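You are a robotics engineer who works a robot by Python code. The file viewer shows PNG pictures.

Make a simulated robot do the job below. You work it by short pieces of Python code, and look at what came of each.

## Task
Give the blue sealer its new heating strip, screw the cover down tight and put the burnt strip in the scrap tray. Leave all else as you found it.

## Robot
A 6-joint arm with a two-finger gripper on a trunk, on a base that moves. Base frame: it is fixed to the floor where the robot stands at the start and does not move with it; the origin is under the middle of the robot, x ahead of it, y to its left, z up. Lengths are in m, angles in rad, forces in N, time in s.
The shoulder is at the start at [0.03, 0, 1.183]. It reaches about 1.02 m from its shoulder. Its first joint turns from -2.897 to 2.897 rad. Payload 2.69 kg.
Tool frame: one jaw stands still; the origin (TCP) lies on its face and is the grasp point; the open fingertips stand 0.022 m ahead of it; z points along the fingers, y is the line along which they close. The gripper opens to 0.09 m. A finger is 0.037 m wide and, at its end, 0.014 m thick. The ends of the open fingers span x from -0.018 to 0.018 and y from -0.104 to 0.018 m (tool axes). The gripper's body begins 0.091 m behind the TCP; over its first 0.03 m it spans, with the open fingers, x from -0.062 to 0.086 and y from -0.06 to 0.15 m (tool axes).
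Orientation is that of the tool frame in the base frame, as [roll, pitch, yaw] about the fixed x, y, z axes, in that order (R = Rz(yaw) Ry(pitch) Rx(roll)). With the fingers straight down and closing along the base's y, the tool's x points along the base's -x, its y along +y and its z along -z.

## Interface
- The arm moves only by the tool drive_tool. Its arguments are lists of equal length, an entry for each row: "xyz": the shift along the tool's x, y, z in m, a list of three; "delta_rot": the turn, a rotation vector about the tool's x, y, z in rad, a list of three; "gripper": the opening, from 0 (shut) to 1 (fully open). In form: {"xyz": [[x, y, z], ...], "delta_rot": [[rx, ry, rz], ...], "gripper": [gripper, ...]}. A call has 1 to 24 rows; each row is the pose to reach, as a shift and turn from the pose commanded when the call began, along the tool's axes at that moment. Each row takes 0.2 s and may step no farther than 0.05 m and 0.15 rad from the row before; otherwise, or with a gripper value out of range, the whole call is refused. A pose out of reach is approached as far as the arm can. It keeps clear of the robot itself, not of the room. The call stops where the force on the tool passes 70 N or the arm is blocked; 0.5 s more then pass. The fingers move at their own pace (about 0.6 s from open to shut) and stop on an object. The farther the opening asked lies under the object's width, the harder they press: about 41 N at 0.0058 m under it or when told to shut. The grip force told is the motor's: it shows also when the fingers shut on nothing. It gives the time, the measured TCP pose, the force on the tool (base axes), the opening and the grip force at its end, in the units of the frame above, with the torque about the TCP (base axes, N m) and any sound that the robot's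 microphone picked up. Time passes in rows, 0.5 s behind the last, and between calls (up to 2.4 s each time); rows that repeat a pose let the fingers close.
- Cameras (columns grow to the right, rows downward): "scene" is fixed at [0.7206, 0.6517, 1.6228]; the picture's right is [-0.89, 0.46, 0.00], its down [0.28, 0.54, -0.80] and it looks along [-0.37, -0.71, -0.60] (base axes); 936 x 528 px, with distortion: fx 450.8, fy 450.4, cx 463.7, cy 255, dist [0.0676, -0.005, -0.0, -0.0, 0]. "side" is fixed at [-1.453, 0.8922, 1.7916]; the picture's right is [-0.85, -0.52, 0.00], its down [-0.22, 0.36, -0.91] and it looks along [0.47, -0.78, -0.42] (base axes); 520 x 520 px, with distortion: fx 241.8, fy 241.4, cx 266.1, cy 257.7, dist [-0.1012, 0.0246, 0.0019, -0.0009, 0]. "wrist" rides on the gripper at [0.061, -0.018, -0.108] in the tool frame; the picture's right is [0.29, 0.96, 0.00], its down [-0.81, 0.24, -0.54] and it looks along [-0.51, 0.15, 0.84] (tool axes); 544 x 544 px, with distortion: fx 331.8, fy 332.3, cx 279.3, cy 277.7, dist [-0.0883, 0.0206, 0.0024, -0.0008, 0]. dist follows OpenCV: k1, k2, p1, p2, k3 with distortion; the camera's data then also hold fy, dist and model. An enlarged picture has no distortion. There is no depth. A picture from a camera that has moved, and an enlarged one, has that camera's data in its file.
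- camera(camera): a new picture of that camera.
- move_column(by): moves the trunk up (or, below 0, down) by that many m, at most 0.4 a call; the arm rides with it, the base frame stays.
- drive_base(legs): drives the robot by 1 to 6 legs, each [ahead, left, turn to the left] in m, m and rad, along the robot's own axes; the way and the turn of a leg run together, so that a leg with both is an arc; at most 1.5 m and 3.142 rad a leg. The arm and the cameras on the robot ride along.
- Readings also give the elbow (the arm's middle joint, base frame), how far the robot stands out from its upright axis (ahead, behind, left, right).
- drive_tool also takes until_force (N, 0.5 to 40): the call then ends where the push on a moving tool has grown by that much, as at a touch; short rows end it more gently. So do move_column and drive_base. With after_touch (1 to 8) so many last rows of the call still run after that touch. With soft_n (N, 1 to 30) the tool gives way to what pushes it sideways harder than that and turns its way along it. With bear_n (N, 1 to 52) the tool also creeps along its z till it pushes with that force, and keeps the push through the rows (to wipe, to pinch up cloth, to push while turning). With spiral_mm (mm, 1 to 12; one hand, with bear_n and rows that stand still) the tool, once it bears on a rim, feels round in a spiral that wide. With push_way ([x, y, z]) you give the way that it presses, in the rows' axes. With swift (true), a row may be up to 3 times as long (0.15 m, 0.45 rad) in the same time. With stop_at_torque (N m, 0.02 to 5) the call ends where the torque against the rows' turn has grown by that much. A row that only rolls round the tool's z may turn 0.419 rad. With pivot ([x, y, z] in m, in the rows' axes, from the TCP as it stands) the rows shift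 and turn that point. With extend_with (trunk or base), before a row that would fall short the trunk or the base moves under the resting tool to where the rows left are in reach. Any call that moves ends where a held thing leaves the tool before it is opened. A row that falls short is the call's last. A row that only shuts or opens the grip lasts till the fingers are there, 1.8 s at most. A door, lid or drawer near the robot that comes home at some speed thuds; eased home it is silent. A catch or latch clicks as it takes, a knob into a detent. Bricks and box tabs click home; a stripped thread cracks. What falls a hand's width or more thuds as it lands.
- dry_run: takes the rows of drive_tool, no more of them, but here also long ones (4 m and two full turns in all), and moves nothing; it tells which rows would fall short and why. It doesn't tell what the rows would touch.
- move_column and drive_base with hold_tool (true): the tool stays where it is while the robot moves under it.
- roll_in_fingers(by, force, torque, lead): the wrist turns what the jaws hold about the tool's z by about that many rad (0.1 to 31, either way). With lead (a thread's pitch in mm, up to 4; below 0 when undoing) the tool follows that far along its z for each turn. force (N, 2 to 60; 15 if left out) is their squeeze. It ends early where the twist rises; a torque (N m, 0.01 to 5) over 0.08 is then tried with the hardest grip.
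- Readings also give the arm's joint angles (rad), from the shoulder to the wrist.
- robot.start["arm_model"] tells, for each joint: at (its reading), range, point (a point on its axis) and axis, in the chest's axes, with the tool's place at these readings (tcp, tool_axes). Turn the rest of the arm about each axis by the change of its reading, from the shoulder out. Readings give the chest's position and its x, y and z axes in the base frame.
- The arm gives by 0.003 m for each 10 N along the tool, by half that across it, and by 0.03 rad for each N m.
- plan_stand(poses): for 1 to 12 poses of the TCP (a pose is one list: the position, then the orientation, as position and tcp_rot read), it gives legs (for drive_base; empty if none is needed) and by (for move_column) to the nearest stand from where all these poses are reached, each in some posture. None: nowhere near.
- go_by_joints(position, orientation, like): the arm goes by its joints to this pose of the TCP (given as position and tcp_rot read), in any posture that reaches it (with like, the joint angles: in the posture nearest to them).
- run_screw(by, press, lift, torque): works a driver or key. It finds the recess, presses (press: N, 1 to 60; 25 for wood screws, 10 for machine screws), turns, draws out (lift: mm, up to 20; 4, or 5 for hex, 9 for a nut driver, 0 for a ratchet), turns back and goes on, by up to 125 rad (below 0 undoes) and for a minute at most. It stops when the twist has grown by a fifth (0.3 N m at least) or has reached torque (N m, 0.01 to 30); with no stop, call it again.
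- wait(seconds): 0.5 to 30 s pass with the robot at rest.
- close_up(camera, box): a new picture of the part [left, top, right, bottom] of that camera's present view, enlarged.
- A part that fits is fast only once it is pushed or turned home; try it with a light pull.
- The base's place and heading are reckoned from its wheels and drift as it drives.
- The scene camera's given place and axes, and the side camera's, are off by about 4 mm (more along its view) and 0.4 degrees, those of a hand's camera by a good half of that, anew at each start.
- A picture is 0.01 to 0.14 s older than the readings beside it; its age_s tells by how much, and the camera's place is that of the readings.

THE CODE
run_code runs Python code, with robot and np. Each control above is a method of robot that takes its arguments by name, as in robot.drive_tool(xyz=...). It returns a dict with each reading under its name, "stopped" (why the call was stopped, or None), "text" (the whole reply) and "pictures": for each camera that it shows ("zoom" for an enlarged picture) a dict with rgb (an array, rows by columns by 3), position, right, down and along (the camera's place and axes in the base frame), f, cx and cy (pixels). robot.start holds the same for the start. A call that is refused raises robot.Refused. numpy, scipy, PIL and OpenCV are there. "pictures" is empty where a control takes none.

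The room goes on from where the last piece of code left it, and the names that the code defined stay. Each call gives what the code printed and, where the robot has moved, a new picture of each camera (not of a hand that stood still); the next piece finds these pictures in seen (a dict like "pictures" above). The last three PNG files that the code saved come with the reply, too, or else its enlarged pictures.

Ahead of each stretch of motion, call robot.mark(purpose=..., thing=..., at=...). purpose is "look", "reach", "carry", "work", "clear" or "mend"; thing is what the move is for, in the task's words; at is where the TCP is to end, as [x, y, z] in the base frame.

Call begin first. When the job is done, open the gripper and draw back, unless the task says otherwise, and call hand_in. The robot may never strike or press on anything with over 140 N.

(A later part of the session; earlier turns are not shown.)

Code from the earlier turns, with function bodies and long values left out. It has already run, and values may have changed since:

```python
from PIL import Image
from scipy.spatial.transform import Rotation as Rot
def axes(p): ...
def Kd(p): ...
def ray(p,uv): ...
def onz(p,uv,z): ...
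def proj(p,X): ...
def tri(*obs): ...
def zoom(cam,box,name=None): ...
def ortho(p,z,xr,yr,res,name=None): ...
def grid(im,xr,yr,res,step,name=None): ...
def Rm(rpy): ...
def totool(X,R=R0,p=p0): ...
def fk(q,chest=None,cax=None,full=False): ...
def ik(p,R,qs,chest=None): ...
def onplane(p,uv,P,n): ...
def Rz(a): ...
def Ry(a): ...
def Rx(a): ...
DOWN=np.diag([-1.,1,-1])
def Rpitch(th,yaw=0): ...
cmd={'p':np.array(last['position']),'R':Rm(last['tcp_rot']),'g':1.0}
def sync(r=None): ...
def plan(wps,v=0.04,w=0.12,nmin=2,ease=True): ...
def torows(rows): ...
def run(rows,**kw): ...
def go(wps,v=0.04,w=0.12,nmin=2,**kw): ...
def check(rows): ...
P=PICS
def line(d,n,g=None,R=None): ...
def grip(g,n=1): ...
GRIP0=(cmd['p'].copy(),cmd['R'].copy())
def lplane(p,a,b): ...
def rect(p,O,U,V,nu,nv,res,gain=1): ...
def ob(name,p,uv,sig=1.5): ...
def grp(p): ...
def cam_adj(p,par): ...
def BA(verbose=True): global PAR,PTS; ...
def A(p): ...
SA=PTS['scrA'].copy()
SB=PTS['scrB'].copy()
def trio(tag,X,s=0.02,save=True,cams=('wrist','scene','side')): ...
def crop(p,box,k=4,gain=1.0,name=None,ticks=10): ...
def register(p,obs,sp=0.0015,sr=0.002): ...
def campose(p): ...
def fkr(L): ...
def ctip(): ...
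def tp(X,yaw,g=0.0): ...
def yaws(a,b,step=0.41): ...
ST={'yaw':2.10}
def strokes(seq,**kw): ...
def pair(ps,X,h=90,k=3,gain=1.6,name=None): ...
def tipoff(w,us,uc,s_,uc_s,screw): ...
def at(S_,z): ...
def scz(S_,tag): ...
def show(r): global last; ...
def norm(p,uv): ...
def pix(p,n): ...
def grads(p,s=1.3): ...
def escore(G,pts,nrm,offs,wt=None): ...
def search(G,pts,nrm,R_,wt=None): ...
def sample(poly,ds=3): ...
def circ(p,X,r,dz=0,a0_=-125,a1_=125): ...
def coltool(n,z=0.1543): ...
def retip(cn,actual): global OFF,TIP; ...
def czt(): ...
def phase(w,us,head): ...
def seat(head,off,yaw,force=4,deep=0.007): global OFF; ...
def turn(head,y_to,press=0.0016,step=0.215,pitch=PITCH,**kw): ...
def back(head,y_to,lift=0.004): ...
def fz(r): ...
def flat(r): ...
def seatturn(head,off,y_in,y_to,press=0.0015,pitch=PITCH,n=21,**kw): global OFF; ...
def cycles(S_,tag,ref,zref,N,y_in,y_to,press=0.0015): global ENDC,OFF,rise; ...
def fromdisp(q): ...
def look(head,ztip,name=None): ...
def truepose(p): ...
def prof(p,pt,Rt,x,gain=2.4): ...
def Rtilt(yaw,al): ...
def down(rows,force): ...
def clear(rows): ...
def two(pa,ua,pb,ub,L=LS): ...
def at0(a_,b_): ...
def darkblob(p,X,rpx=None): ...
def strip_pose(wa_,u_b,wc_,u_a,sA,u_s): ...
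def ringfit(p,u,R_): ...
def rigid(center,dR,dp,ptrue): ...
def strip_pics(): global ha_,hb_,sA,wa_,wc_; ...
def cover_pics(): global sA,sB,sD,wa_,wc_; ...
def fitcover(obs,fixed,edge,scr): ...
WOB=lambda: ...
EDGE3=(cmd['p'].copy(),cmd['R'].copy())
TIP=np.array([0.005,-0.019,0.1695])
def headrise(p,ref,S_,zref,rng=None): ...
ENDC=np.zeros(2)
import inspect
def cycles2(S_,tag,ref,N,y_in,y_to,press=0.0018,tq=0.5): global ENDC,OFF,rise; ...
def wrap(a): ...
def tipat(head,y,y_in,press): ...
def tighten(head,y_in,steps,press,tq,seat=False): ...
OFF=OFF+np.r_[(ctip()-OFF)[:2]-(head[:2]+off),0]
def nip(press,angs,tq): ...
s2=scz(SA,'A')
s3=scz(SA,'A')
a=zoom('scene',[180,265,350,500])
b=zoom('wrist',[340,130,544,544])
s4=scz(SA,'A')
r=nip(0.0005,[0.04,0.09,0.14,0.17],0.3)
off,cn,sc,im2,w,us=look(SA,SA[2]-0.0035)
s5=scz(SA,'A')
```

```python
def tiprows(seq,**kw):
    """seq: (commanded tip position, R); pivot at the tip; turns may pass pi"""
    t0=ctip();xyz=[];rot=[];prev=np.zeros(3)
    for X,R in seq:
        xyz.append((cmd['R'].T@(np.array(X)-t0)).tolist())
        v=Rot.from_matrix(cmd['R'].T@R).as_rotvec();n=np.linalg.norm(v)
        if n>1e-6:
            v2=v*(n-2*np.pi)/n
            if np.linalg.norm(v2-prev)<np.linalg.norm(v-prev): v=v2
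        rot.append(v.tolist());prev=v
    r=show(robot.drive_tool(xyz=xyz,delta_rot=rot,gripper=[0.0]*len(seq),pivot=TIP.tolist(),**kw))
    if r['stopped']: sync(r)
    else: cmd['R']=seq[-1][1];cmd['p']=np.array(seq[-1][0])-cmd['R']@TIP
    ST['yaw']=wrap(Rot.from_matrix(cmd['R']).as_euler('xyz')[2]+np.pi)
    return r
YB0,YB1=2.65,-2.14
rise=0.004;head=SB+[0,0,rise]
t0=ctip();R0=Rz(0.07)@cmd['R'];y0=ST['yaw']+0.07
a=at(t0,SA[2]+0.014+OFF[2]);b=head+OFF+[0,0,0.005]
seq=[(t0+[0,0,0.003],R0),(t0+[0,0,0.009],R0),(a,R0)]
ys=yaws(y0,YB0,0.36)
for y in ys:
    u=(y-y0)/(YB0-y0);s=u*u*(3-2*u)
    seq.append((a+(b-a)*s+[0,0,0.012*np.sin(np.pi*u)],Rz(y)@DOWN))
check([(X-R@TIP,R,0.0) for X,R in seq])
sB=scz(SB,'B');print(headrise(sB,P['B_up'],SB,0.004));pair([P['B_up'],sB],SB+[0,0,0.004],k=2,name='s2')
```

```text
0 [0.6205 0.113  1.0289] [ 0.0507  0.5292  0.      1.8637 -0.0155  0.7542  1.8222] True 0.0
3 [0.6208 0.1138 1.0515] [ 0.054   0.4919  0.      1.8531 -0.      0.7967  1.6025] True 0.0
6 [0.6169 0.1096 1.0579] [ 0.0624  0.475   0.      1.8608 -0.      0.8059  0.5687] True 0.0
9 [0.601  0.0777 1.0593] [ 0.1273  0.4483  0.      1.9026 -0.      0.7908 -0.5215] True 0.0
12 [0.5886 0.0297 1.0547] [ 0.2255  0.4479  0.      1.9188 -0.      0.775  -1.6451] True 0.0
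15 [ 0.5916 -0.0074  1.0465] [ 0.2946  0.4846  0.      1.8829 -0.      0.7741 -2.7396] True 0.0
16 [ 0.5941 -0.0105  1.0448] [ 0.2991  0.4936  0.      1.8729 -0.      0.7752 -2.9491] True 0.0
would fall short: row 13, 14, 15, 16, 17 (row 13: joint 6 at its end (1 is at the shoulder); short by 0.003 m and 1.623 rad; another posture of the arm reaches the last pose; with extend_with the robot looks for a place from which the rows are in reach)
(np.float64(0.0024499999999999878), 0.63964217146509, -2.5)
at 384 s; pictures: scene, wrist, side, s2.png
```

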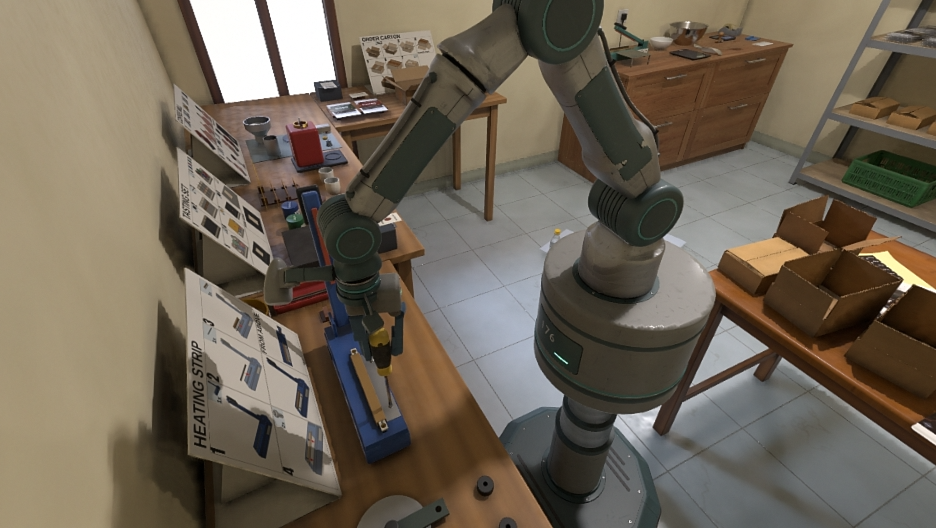

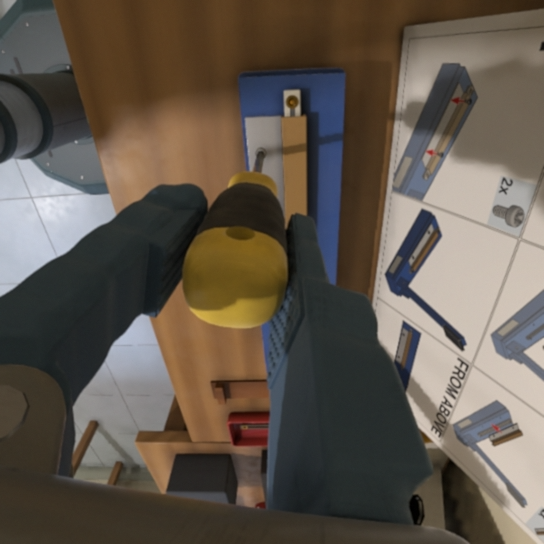

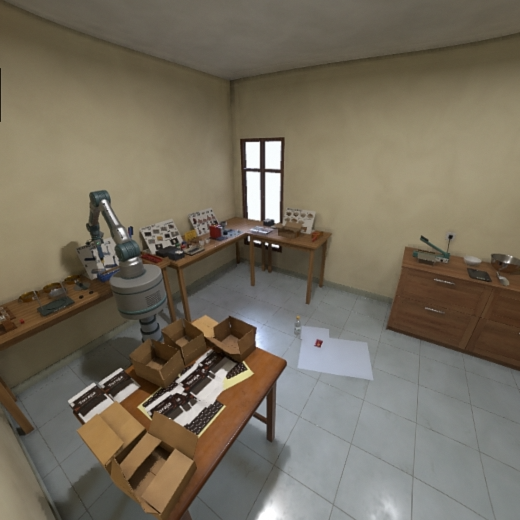

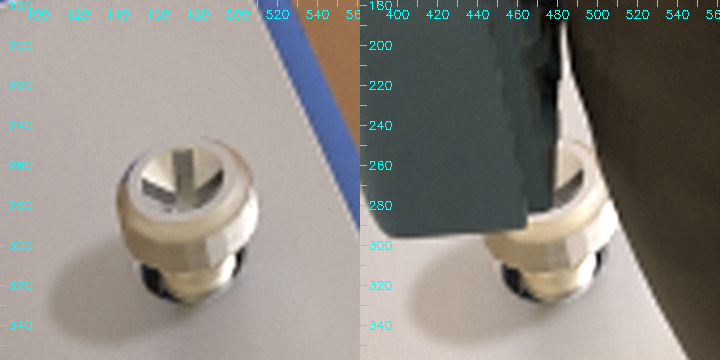

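```python
kw=torows([(X-R@TIP,R,0.0) for X,R in seq]);prev=np.zeros(3)
for i,v in enumerate(kw['delta_rot']):
    v=np.array(v);n=np.linalg.norm(v);v2=v*(n-2*np.pi)/n
    if np.linalg.norm(v2-prev)<np.linalg.norm(v-prev): v=v2
    kw['delta_rot'][i]=v.tolist();prev=v
txt=robot.dry_run(**kw)['text'];print(txt[:300])
if 'fall short: row' not in txt:
    robot.mark(purpose="reach",thing="rear cover screw, with the screwdriver",at=[float(x) for x in seq[-1][0]-seq[-1][1]@TIP])
    r=tiprows(seq,swift=True)
    print(ST,czt())
    off,cn,sc,im1,w,us=look(head,czt());print('hover off',off*1e3,sc,coltool(cn)[:2]*1e3)
    sB=scz(SB,'B');print(headrise(sB,P['B_up'],SB,0.004));print('phase',phase(w,us,head))
    sA=scz(SA,'A');P['A_tight']=sA;print('A',headrise(sA,P['A1scene'],SA,0.0),headrise(sA,P['A_pre'],SA,0.00035))
    Image.fromarray(im1).save('s1.png');pair([P['B_up'],sB],SB+[0,0,0.004],k=2,name='s2');pair([P['A_pre'],sA,P['A1scene']],SA+[0,0,0.004],k=2,name='s3')
```

```text
every row is in reach
t 388.2 pos [0.5933, -0.0089, 1.0447] rot [3.139, -0.005, -0.499] F [-0.8, 0.0, -1.4] T [-0.04, 0.0, 0.0] w 0.0318 g 40.8
{'yaw': np.float64(2.6500000000000004)} 0.8743851783309854
hover off [0.9202 1.3737] (np.float64(0.73), np.float64(0.71)) [  3.3384 -14.9189]
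(np.float64(0.003949999999999982), 0.9899650338128781, 0.0)
phase (np.float64(0.5065088357037005), np.float64(1.2566370614359172))
A (np.float64(-0.0001000000000000032), 0.9768111997874092, -0.5) (np.float64(-0.00015000000000000316), 0.9615182359200038, -0.5)
at 388 s; pictures: scene, wrist, side, s1.png, s2.png, s3.png
```

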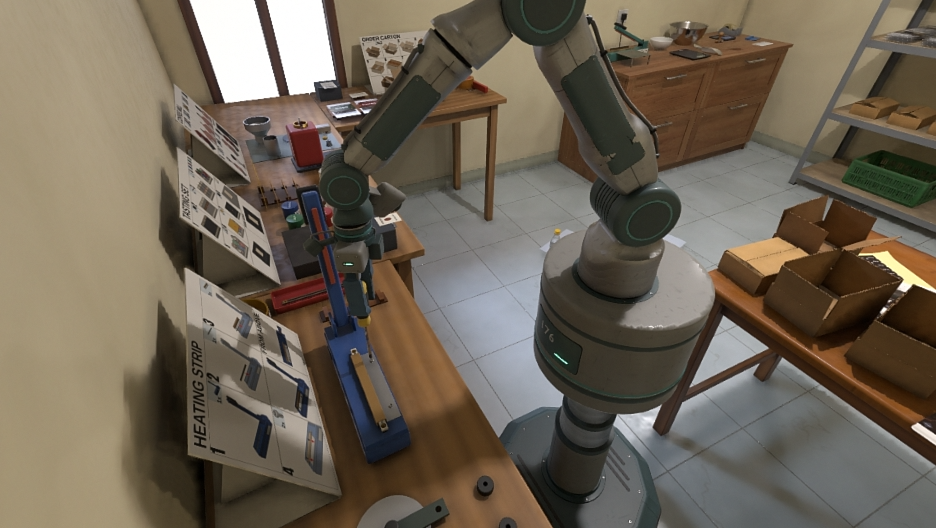

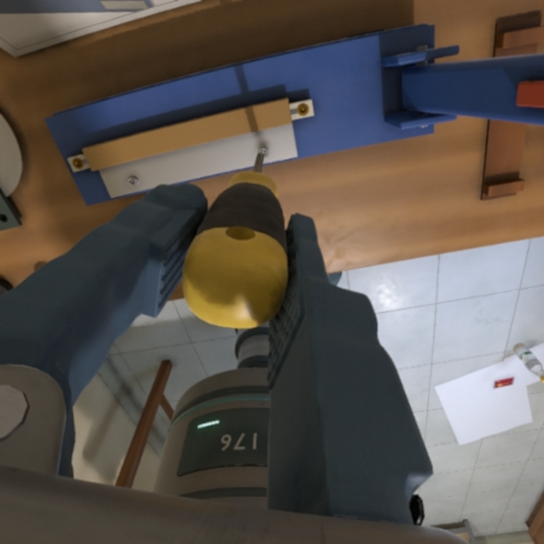

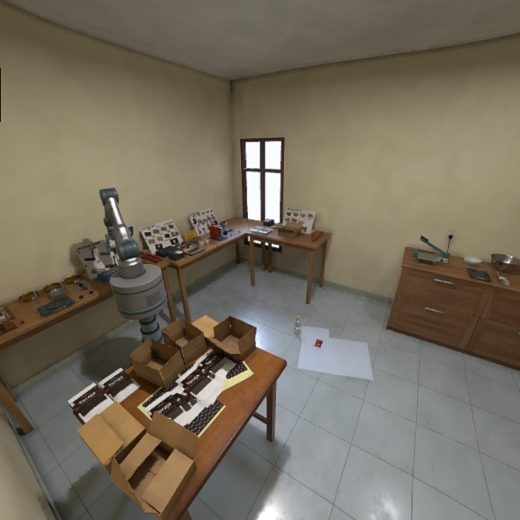

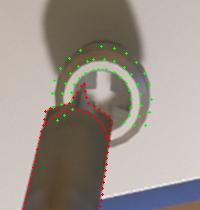

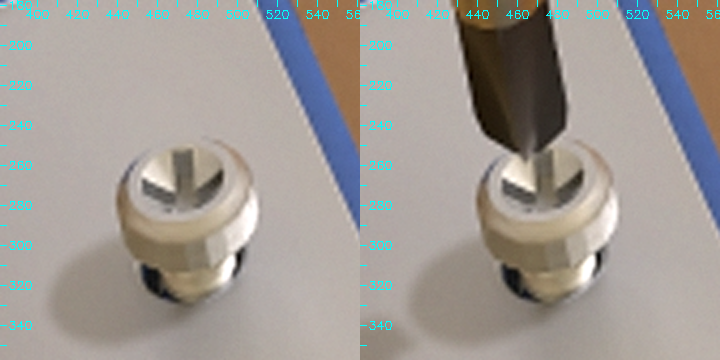

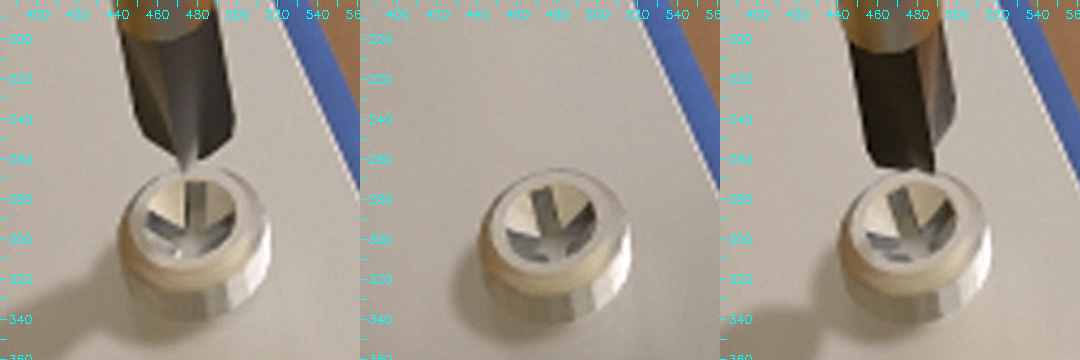

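```python
robot.mark(purpose="work",thing="rear cover screw: screw it down",at=[float(x) for x in tp(SB+[0,0,-0.0035],YB1)[0]])
ENDC=ENDC*0.7
cycles2(SB,'B',P['B_up'],1,2.675,YB1,press=0.0016)
print(rise,OFF,ENDC)
sB=scz(SB,'B');print(headrise(sB,P['B_up'],SB,0.004));pair([P['B_up'],sB],SB+[0,0,0.004],k=2,name='s2')
```

```text
hover off [0.9202 1.3737] [0.72 0.71] [  3.3384 -14.9189] rise meas 3.95 0.99 exp 4.0 phase [0.51 1.26]
t 393.4 pos [0.6151, -0.0116, 1.0367] rot [3.141, -0.005, 1.004] F [-0.7, 0.6, 4.2] T [0.03, 0.22, 0.01] w 0.0318 g 41.0
  end off [0.141  0.5801] [0.77 0.55] [  3.5569 -14.8757] Fz 5.2 Flat [-0.9396 -0.1969] Tz 0.01
0.0034000000000000002 [-0.001   0.0005  0.0008] [-0.0003 -0.0008]
(np.float64(0.0029999999999999858), 0.9087942942907992, -0.5)
at 393 s; pictures: scene, wrist, side, s1.png, s2.png
```

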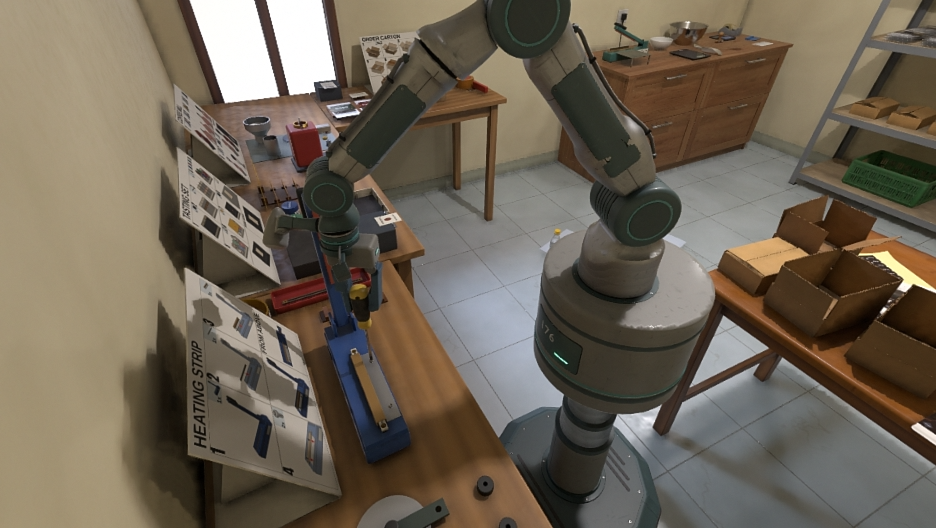

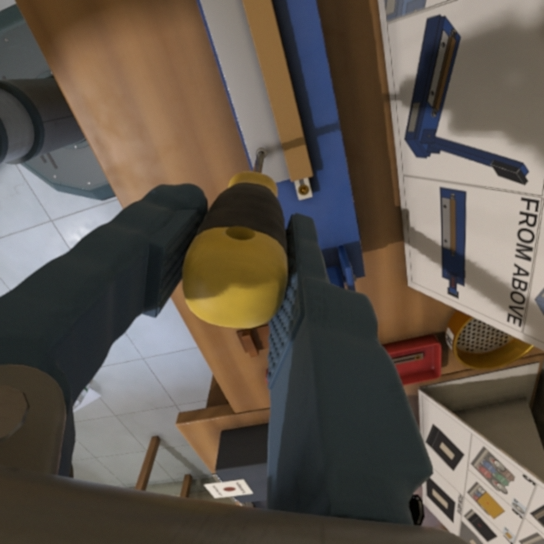

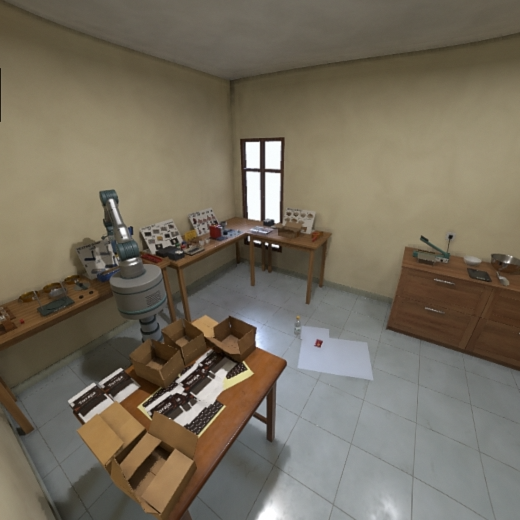

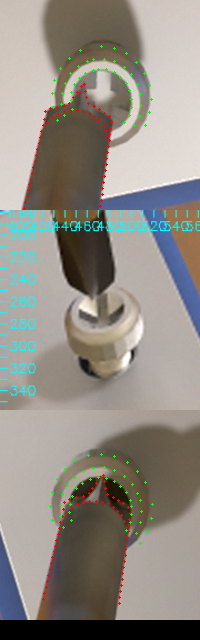

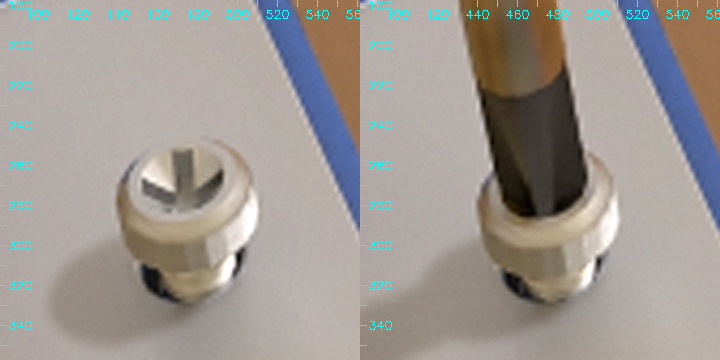

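```python
cycles2(SB,'B',P['B_up'],3,YB0,YB1)
print(rise,OFF,ENDC)
```

```text
t 397.7 pos [0.5933, -0.0103, 1.0428] rot [-3.14, -0.007, -0.492] F [0.5, 0.4, -1.3] T [-0.04, 0.05, 0.03] w 0.0318 g 41.5
  hover off [1.0616 1.6319] [0.74 0.7 ] [  3.3768 -14.7907] rise meas 3.4 0.98 exp 3.4 phase [0.42 1.18]
t 403.0 pos [0.6147, -0.0115, 1.0359] rot [3.138, -0.005, 1.001] F [-0.7, 0.1, 6.1] T [0.04, 0.1, 0.0] w 0.0318 g 40.6
  end off [0.1553 0.5948] [0.8  0.55] [  3.405  -14.6968] Fz 7.1 Flat [-0.126  -0.2628] Tz 0.0
t 407.6 pos [0.5904, -0.0111, 1.0409] rot [-3.137, -0.006, -0.49] F [0.2, 0.4, 0.0] T [0.0, 0.02, 0.0] w 0.0318 g 40.8
  hover off [-0.8918 -0.7851] [0.67 0.68] [  3.314  -14.6724] rise meas 2.8 0.96 exp 2.8 phase [0.61 1.13]
t 412.8 pos [0.6154, -0.013, 1.0341] rot [-3.14, -0.01, 1.004] F [-0.7, 0.6, 5.8] T [0.13, 0.15, -0.01] w 0.0318 g 40.9
  end off [0.1935 0.4386] [0.78 0.56] [  3.365  -14.6215] Fz 6.8 Flat [-0.4307  0.2482] Tz -0.01
t 416.7 pos [0.5934, -0.0132, 1.0426] rot [-3.133, -0.003, -0.491] F [0.3, -0.3, -1.2] T [0.01, -0.01, 0.0] w 0.0318 g 41.1
  hover off [0.7422 0.0585] [0.7  0.74] [  3.1414 -14.5617] rise meas 2.2 0.97 exp 2.2 phase [0.46 1.13]
t 422.0 pos [0.6144, -0.0113, 1.0336] rot [3.137, -0.011, 1.001] F [1.2, 0.3, 4.1] T [0.04, -0.08, -0.02] w 0.0316 g 40.8
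  end off [0.1409 0.5378] [0.77 0.54] [  3.1268 -14.5208] Fz 5.1 Flat [ 0.7821 -0.1347] Tz -0.02
0.0016000000000000007 [-0.0023 -0.0006  0.001 ] [-0.0002 -0.0008]
at 422 s; pictures: scene, wrist, side, s1.png
```

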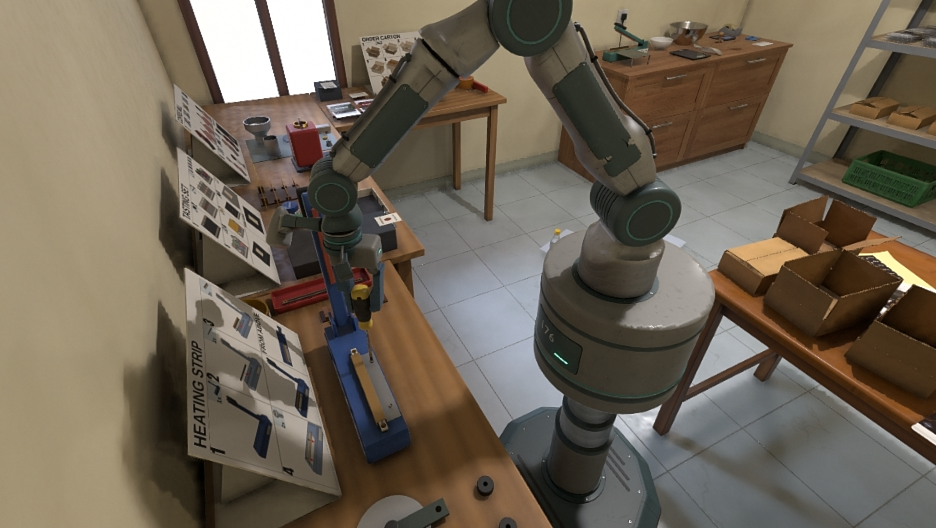

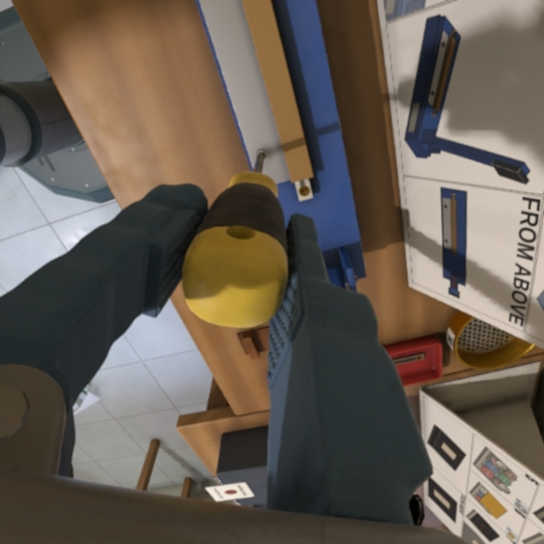

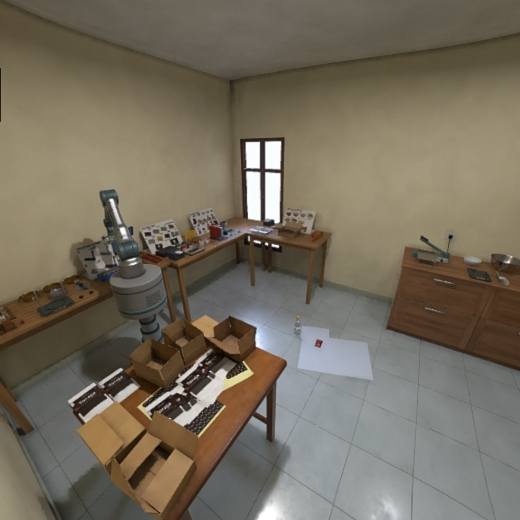

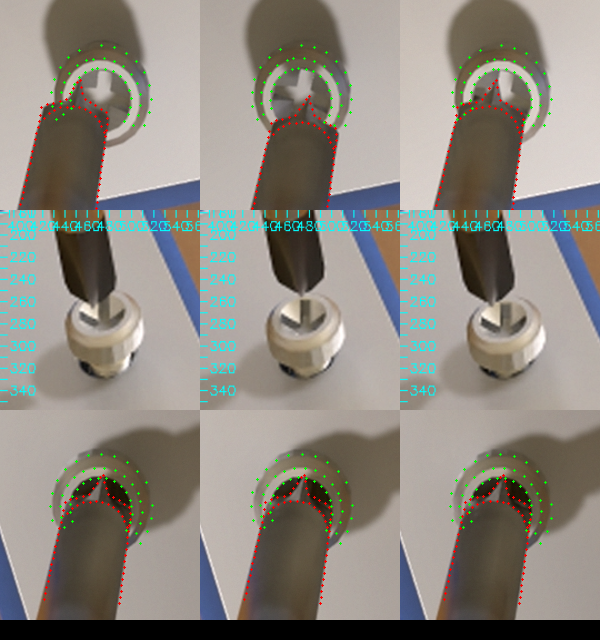

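```python
cycles2(SB,'B',P['B_up'],2,YB0,YB1)
print(rise,OFF,ENDC)
if abs(rise-0.0004)<1e-5 and ST['yaw']<0 and abs(last['torque'][2])<0.1:
    head=SB+[0,0,rise]
    r=back(head,YB0)
    off,cn,sc,im1,w,us=look(head,czt());print('hover off',off*1e3,sc,coltool(cn)[:2]*1e3)
    s_=scz(SB,'B');P['B_pre']=s_;print(headrise(s_,P['B_up'],SB,0.004));print('phase',phase(w,us,head))
    Image.fromarray(im1).save('s3.png');pair([P['B_up'],s_],SB+[0,0,0.004],k=2,name='s2')
```

```text
t 425.5 pos [0.5919, -0.0125, 1.0413] rot [3.142, -0.007, -0.499] F [0.3, 0.5, -0.7] T [0.01, 0.04, -0.02] w 0.0316 g 40.7
  hover off [-0.6821 -0.183 ] [0.67 0.7 ] [  2.9361 -14.4698] rise meas 1.6 0.95 exp 1.6 phase [0.6  1.13]
t 430.7 pos [0.6154, -0.0101, 1.0313] rot [3.139, 0.0, 1.003] F [0.3, -0.6, 5.8] T [-0.05, 0.08, -0.01] w 0.0316 g 40.2
  end off [0.3392 0.6413] [0.79 0.53] [  3.0561 -14.428 ] Fz 6.8 Flat [-0.0041 -0.7227] Tz -0.01
t 434.4 pos [0.593, -0.0134, 1.041] rot [-3.139, -0.003, -0.496] F [0.0, -1.0, -0.8] T [-0.01, 0.03, 0.02] w 0.0316 g 41.6
  hover off [ 0.2903 -0.2221] [0.7 0.7] [  2.8322 -14.3681] rise meas 1.05 0.95 exp 1.0 phase [0.53 1.13]
t 439.8 pos [0.6131, -0.0116, 1.0323] rot [3.129, -0.01, 1.0] F [1.4, -0.8, 6.2] T [-0.09, -0.07, 0.02] w 0.0316 g 41.0
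  end off [0.0747 0.4946] [0.79 0.55] [  2.9746 -14.3415] Fz 7.2 Flat [ 0.8053 -0.9996] Tz 0.02
0.00040000000000000094 [-0.0023 -0.0003  0.0013] [ 0.0001 -0.0014]
t 443.3 pos [0.5924, -0.0128, 1.0394] rot [-3.138, -0.006, -0.496] F [0.6, -0.2, 0.7] T [-0.04, 0.0, 0.05] w 0.0316 g 40.7
hover off [-1.5788 -0.3557] (np.float64(0.61), np.float64(0.74)) [  2.8654 -14.377 ]
(np.float64(0.0004999999999999948), 0.9383236391853929, 0.5)
phase (np.float64(0.6371876192806393), np.float64(1.1257373675363425))
at 443 s; pictures: scene, wrist, side, s1.png, s3.png, s2.png
```

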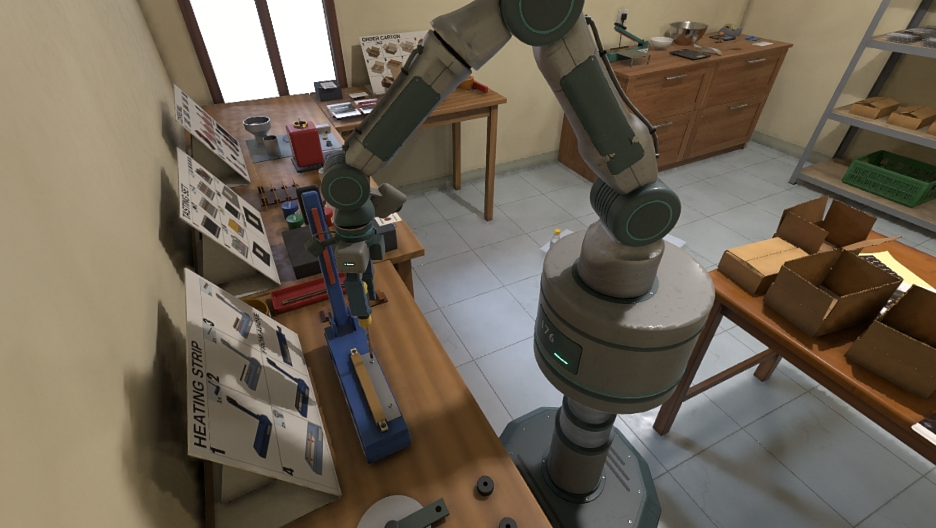

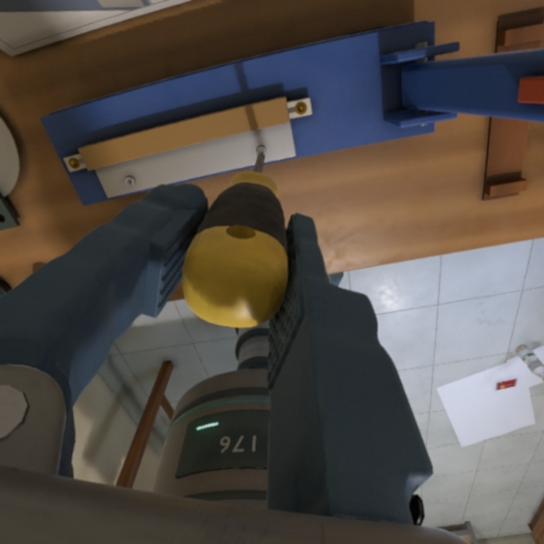

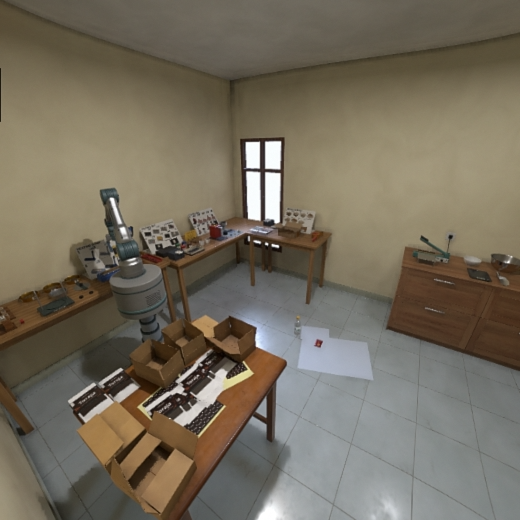

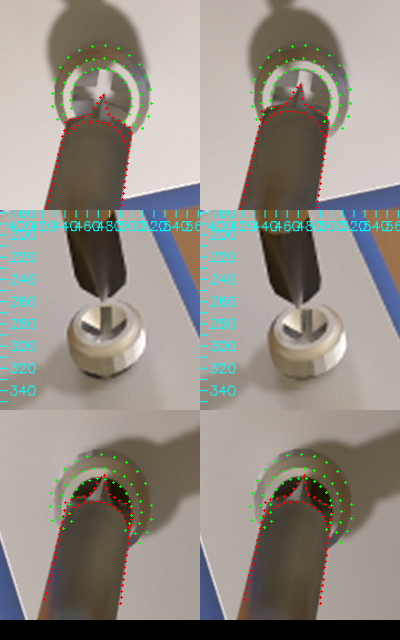

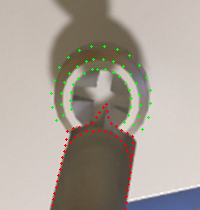

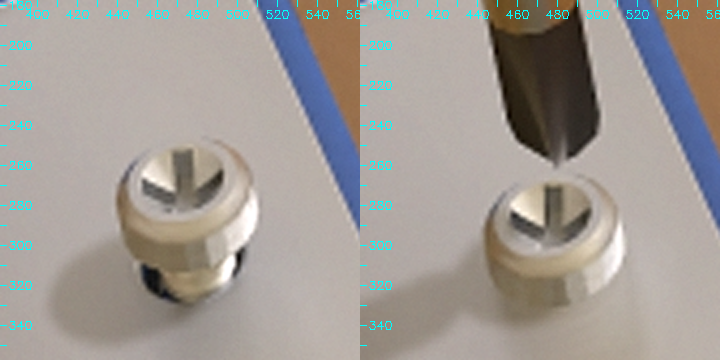

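```python
retip(cn,np.r_[head[:2]+off,0])
OFF=OFF+np.r_[(ctip()-OFF)[:2]-(head[:2]+off),0]
r=tighten(head,YB0,[0.08]+[0.148]*20,0.004,0.3,seat=True)
if not r['stopped'] and 8<fz(r)<17 and np.linalg.norm(flat(r))<2.5:
    r=tighten(head,YB0,[0.08]+[0.12]*6+[0.09,0.08,0.06,0.04],0.005,0.6)
print(r['text'])
off,cn,sc,im2,w,us=look(SB,SB[2]-0.0035);print(off*1e3,sc,coltool(cn)[:2]*1e3)
s2=scz(SB,'B')
Image.fromarray(im2).save('s1.png');pair([P['B_pre'],s2],SB+[0,0,0.004],k=2,name='s2')
```

```text
t 448.5 pos [0.6144, 0.0145, 1.0324] rot [-3.136, -0.004, 2.751] F [-0.6, -0.7, 8.1] T [-0.2, 0.23, -0.01] w 0.0316 g 40.7
yaw -0.39 turned 3.04 Fz 9.1 Tz -0.01 flat [-0.8482 -0.4114]
t 452.1 pos [0.6207, -0.001, 1.0333] rot [3.14, -0.001, 1.7] F [-0.9, -0.2, 11.9] T [0.04, 0.24, 0.48] w 0.0316 g 40.7
yaw -1.4600000000000002 turned 4.11 Fz 12.9 Tz 0.48 flat [-0.2084  0.1771]
clock: 452.1
position: [0.6207, -0.001, 1.0333]
tcp_rot: [3.14, -0.001, 1.7]
ft_force: [-0.9, -0.2, 11.9]
torque: [0.04, 0.24, 0.48]
gripper_width: 0.0316
grip_force: 40.7
joint angles: [0.262, 0.545, 0.0, 1.815, 0.002, 0.778, 1.178]
elbow: [0.3364, 0.0745, 1.5087]
joints allow a turn about the tool's z of: [1.745, -4.189]
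trunk travel left (down, up): [-0.252, 0.288]
robot x, y, heading: [0.0718, 0.1382, -0.001]
stands out: [0.716, 0.27, 0.27, 0.27]
chest position: [0.0711, 0.1376, 1.1829]
chest axes: [[1.0, -0.0001, -0.002], [0.0001, 1.0, 0.0004], [0.002, -0.0004, 1.0]]
[0.048  0.5196] (np.float64(0.73), np.float64(0.5)) [  3.0794 -14.231 ]
at 452 s; pictures: scene, wrist, side, s1.png, s2.png
```

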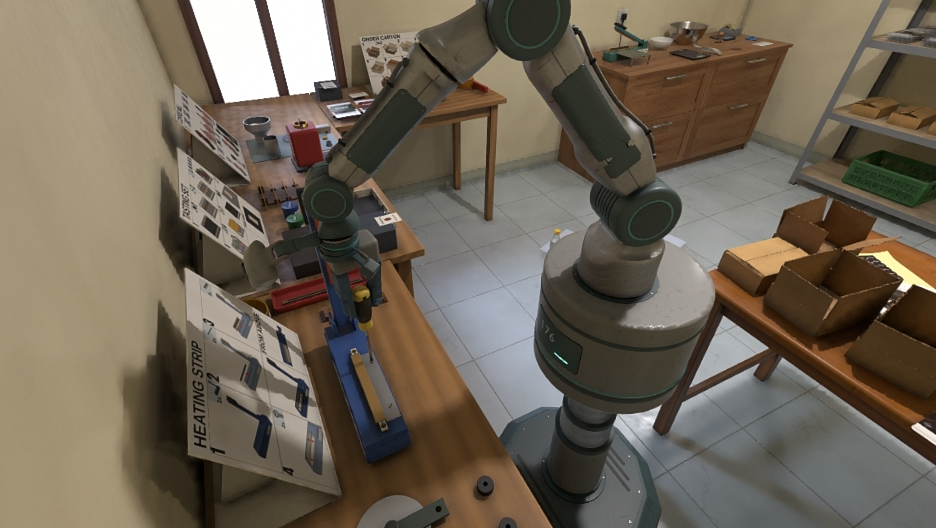

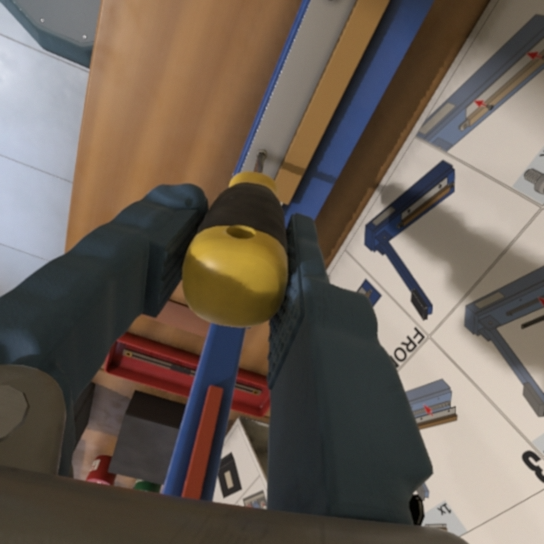

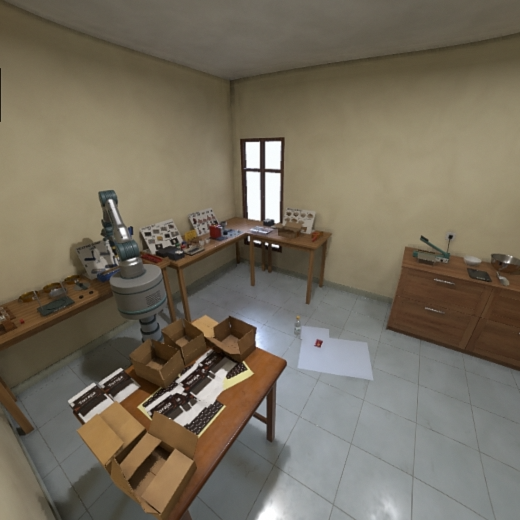

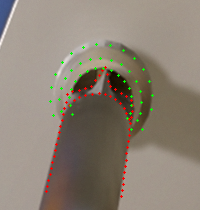

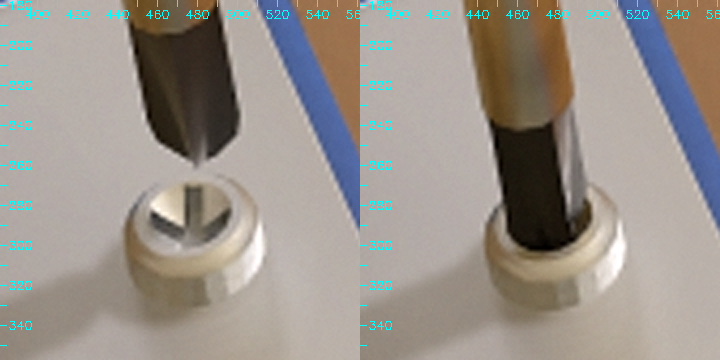

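```python
r=nip(0.0005,[0.04,0.08,0.11],0.3)
print(r['text'])
off,cn,sc,im2,w,us=look(SB,SB[2]-0.0035);print(off*1e3,sc,coltool(cn)[:2]*1e3)
Image.fromarray(im2).save('s1.png')
print('EDGE3',EDGE3,'GRIP0',GRIP0,'TIP',TIP)
```

```text
t 453.1 pos [0.6191, -0.0026, 1.032] rot [3.136, -0.001, 1.593] F [0.0, -0.6, 12.5] T [-0.06, 0.32, 0.54] w 0.0316 g 40.2
yaw cmd -1.5700000000000003 meas -1.5485926535897931 Fz 13.5 Tz 0.54 flat [-0.6917 -0.5511]
clock: 453.1
position: [0.6191, -0.0026, 1.032]
tcp_rot: [3.136, -0.001, 1.593]
ft_force: [0.0, -0.6, 12.5]
torque: [-0.06, 0.32, 0.54]
gripper_width: 0.0316
grip_force: 40.2
joint angles: [0.265, 0.543, 0.0, 1.819, 0.002, 0.773, 1.283]
elbow: [0.3365, 0.075, 1.509]
joints allow a turn about the tool's z of: [1.571, -4.189]
trunk travel left (down, up): [-0.252, 0.288]
robot x, y, heading: [0.0717, 0.1382, -0.001]
stands out: [0.713, 0.27, 0.27, 0.27]
chest position: [0.0709, 0.1374, 1.1829]
chest axes: [[1.0, -0.0002, -0.0019], [0.0002, 1.0, 0.0006], [0.0019, -0.0006, 1.0]]
[0.0662 0.4871] (np.float64(0.71), np.float64(0.52)) [  3.0462 -14.2221]
EDGE3 (array([0.4445, 0.721 , 0.821 ]), array([[-0.0593, -0.02  ,  0.998 ],
       [-0.0012,  0.9998,  0.02  ],
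       [-0.9982, -0.    , -0.0593]])) GRIP0 (array([0.5879, 0.7215, 0.8264]), array([[-0.9837, -0.0491,  0.173 ],
       [-0.0488,  0.9988,  0.006 ],
       [-0.1731, -0.0026, -0.9849]])) TIP [ 0.0026 -0.0159  0.1695]
at 453 s; pictures: scene, wrist, side, s1.png
```

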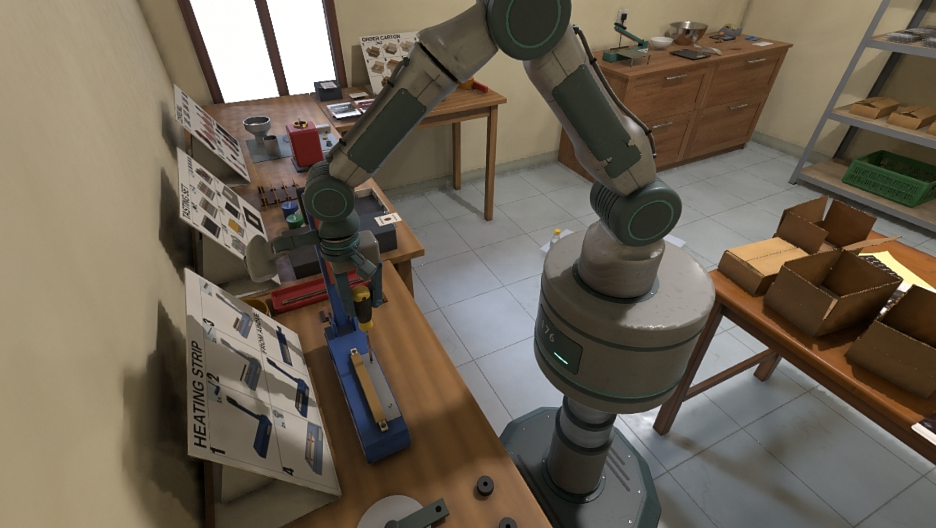

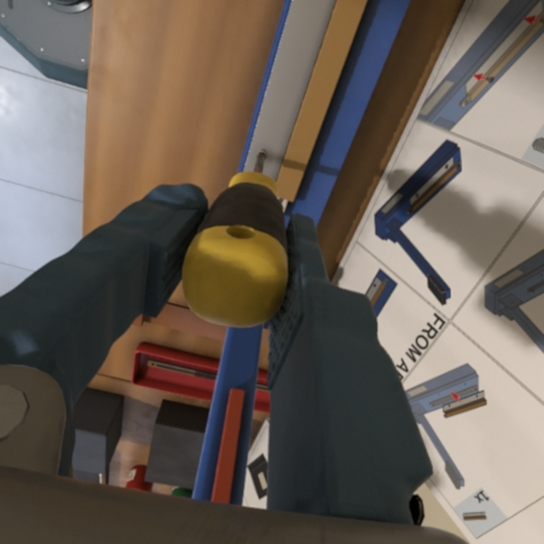

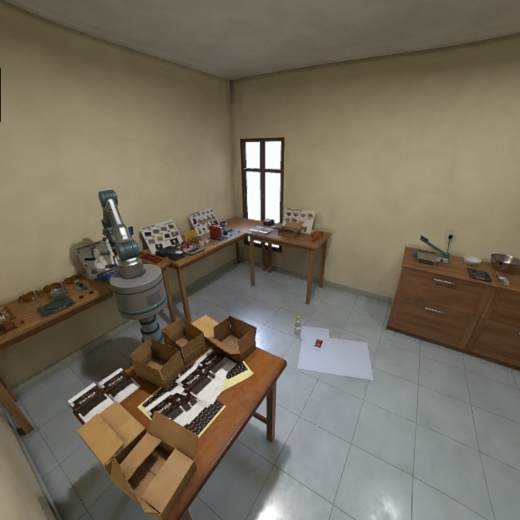

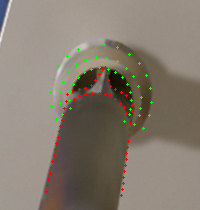

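```python
r=nip(0.002,[0.04,0.10,0.16,0.22,0.28,0.32],0.4)
print([l for l in r['text'].split('\n') if 'sound' in l.lower() or 'heard' in l.lower() or 'crack' in l.lower()])
off,cn,sc,im2,w,us=look(SB,SB[2]-0.0035);print(off*1e3,sc,coltool(cn)[:2]*1e3)
s3=scz(SB,'B')
Image.fromarray(im2).save('s1.png');pair([P['B_pre'],s2,s3],SB+[0,0,0.004],k=2,name='s2')
```

```text
t 455.0 pos [0.6186, -0.0077, 1.0323] rot [-3.14, -0.004, 1.275] F [-0.3, -0.3, 17.6] T [0.13, 0.41, 0.6] w 0.0316 g 40.6
yaw cmd -1.8899999999999997 meas -1.8665926535897928 Fz 18.6 Tz 0.6 flat [-0.8274 -0.0989]
[]
[0.1933 0.3526] (np.float64(0.72), np.float64(0.52)) [  2.9556 -14.2256]
at 455 s; pictures: scene, wrist, side, s1.png, s2.png
```

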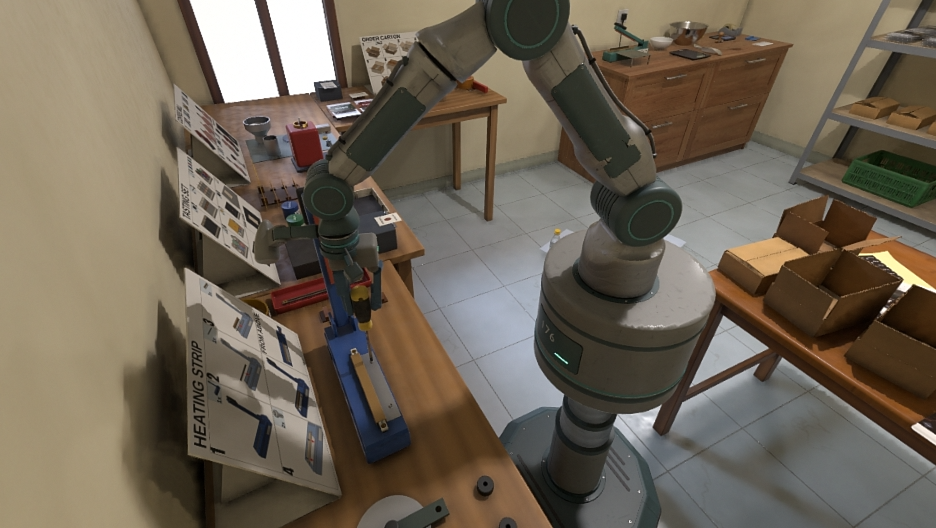

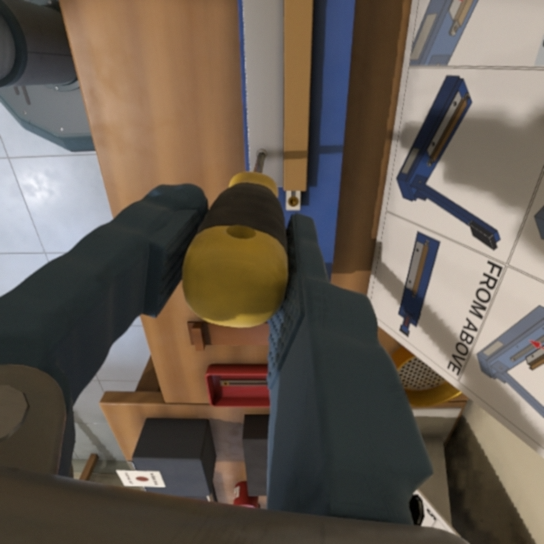

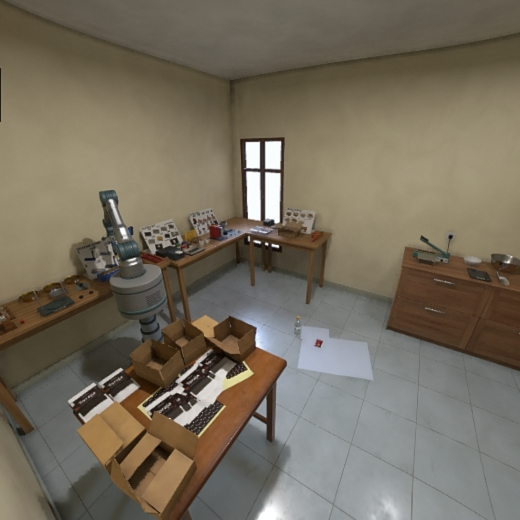

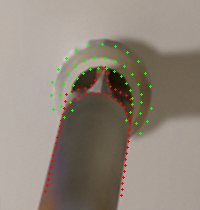

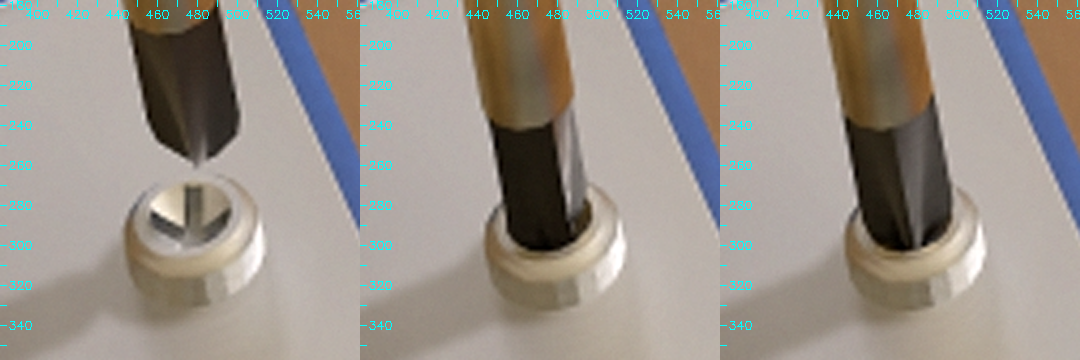

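```python
print(r['text'])
for i in range(2):
    q=robot.wait(seconds=0.5);print(q['ft_force'],q['torque'],q['tcp_rot'])
print(q['text'])
```

```text
clock: 455.0
position: [0.6186, -0.0077, 1.0323]
tcp_rot: [-3.14, -0.004, 1.275]
ft_force: [-0.3, -0.3, 17.6]
torque: [0.13, 0.41, 0.6]
gripper_width: 0.0316
grip_force: 40.6
joint angles: [0.278, 0.548, 0.0, 1.81, 0.009, 0.784, 1.585]
elbow: [0.3396, 0.0725, 1.5086]
joints allow a turn about the tool's z of: [1.396, -4.538]
trunk travel left (down, up): [-0.252, 0.288]
robot x, y, heading: [0.0717, 0.1382, -0.001]
stands out: [0.697, 0.27, 0.27, 0.27]
chest position: [0.0707, 0.1374, 1.1829]
chest axes: [[1.0, -0.0002, -0.0017], [0.0002, 1.0, 0.0006], [0.0017, -0.0006, 1.0]]
[-1.6, -0.4, 18.5] [0.03, 0.38, 0.44] [-3.138, -0.005, 1.27]
[-0.1, -0.4, 17.4] [0.09, 0.4, 0.44] [-3.138, -0.004, 1.267]
clock: 456.0
position: [0.6186, -0.0077, 1.0323]
tcp_rot: [-3.138, -0.004, 1.267]
ft_force: [-0.1, -0.4, 17.4]
mean force: [-0.78, -0.46, 17.32]
torque: [0.09, 0.4, 0.44]
gripper_width: 0.0316
grip_force: 40.9
joint angles: [0.278, 0.548, 0.0, 1.81, 0.007, 0.784, 1.592]
elbow: [0.3396, 0.0725, 1.5086]
trunk travel left (down, up): [-0.252, 0.288]
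robot x, y, heading: [0.0717, 0.1382, -0.001]
stands out: [0.696, 0.27, 0.27, 0.27]
chest position: [0.0707, 0.1375, 1.1829]
chest axes: [[1.0, -0.0002, -0.0017], [0.0002, 1.0, 0.0005], [0.0017, -0.0005, 1.0]]
at 456 s; pictures: scene, wrist, side
```

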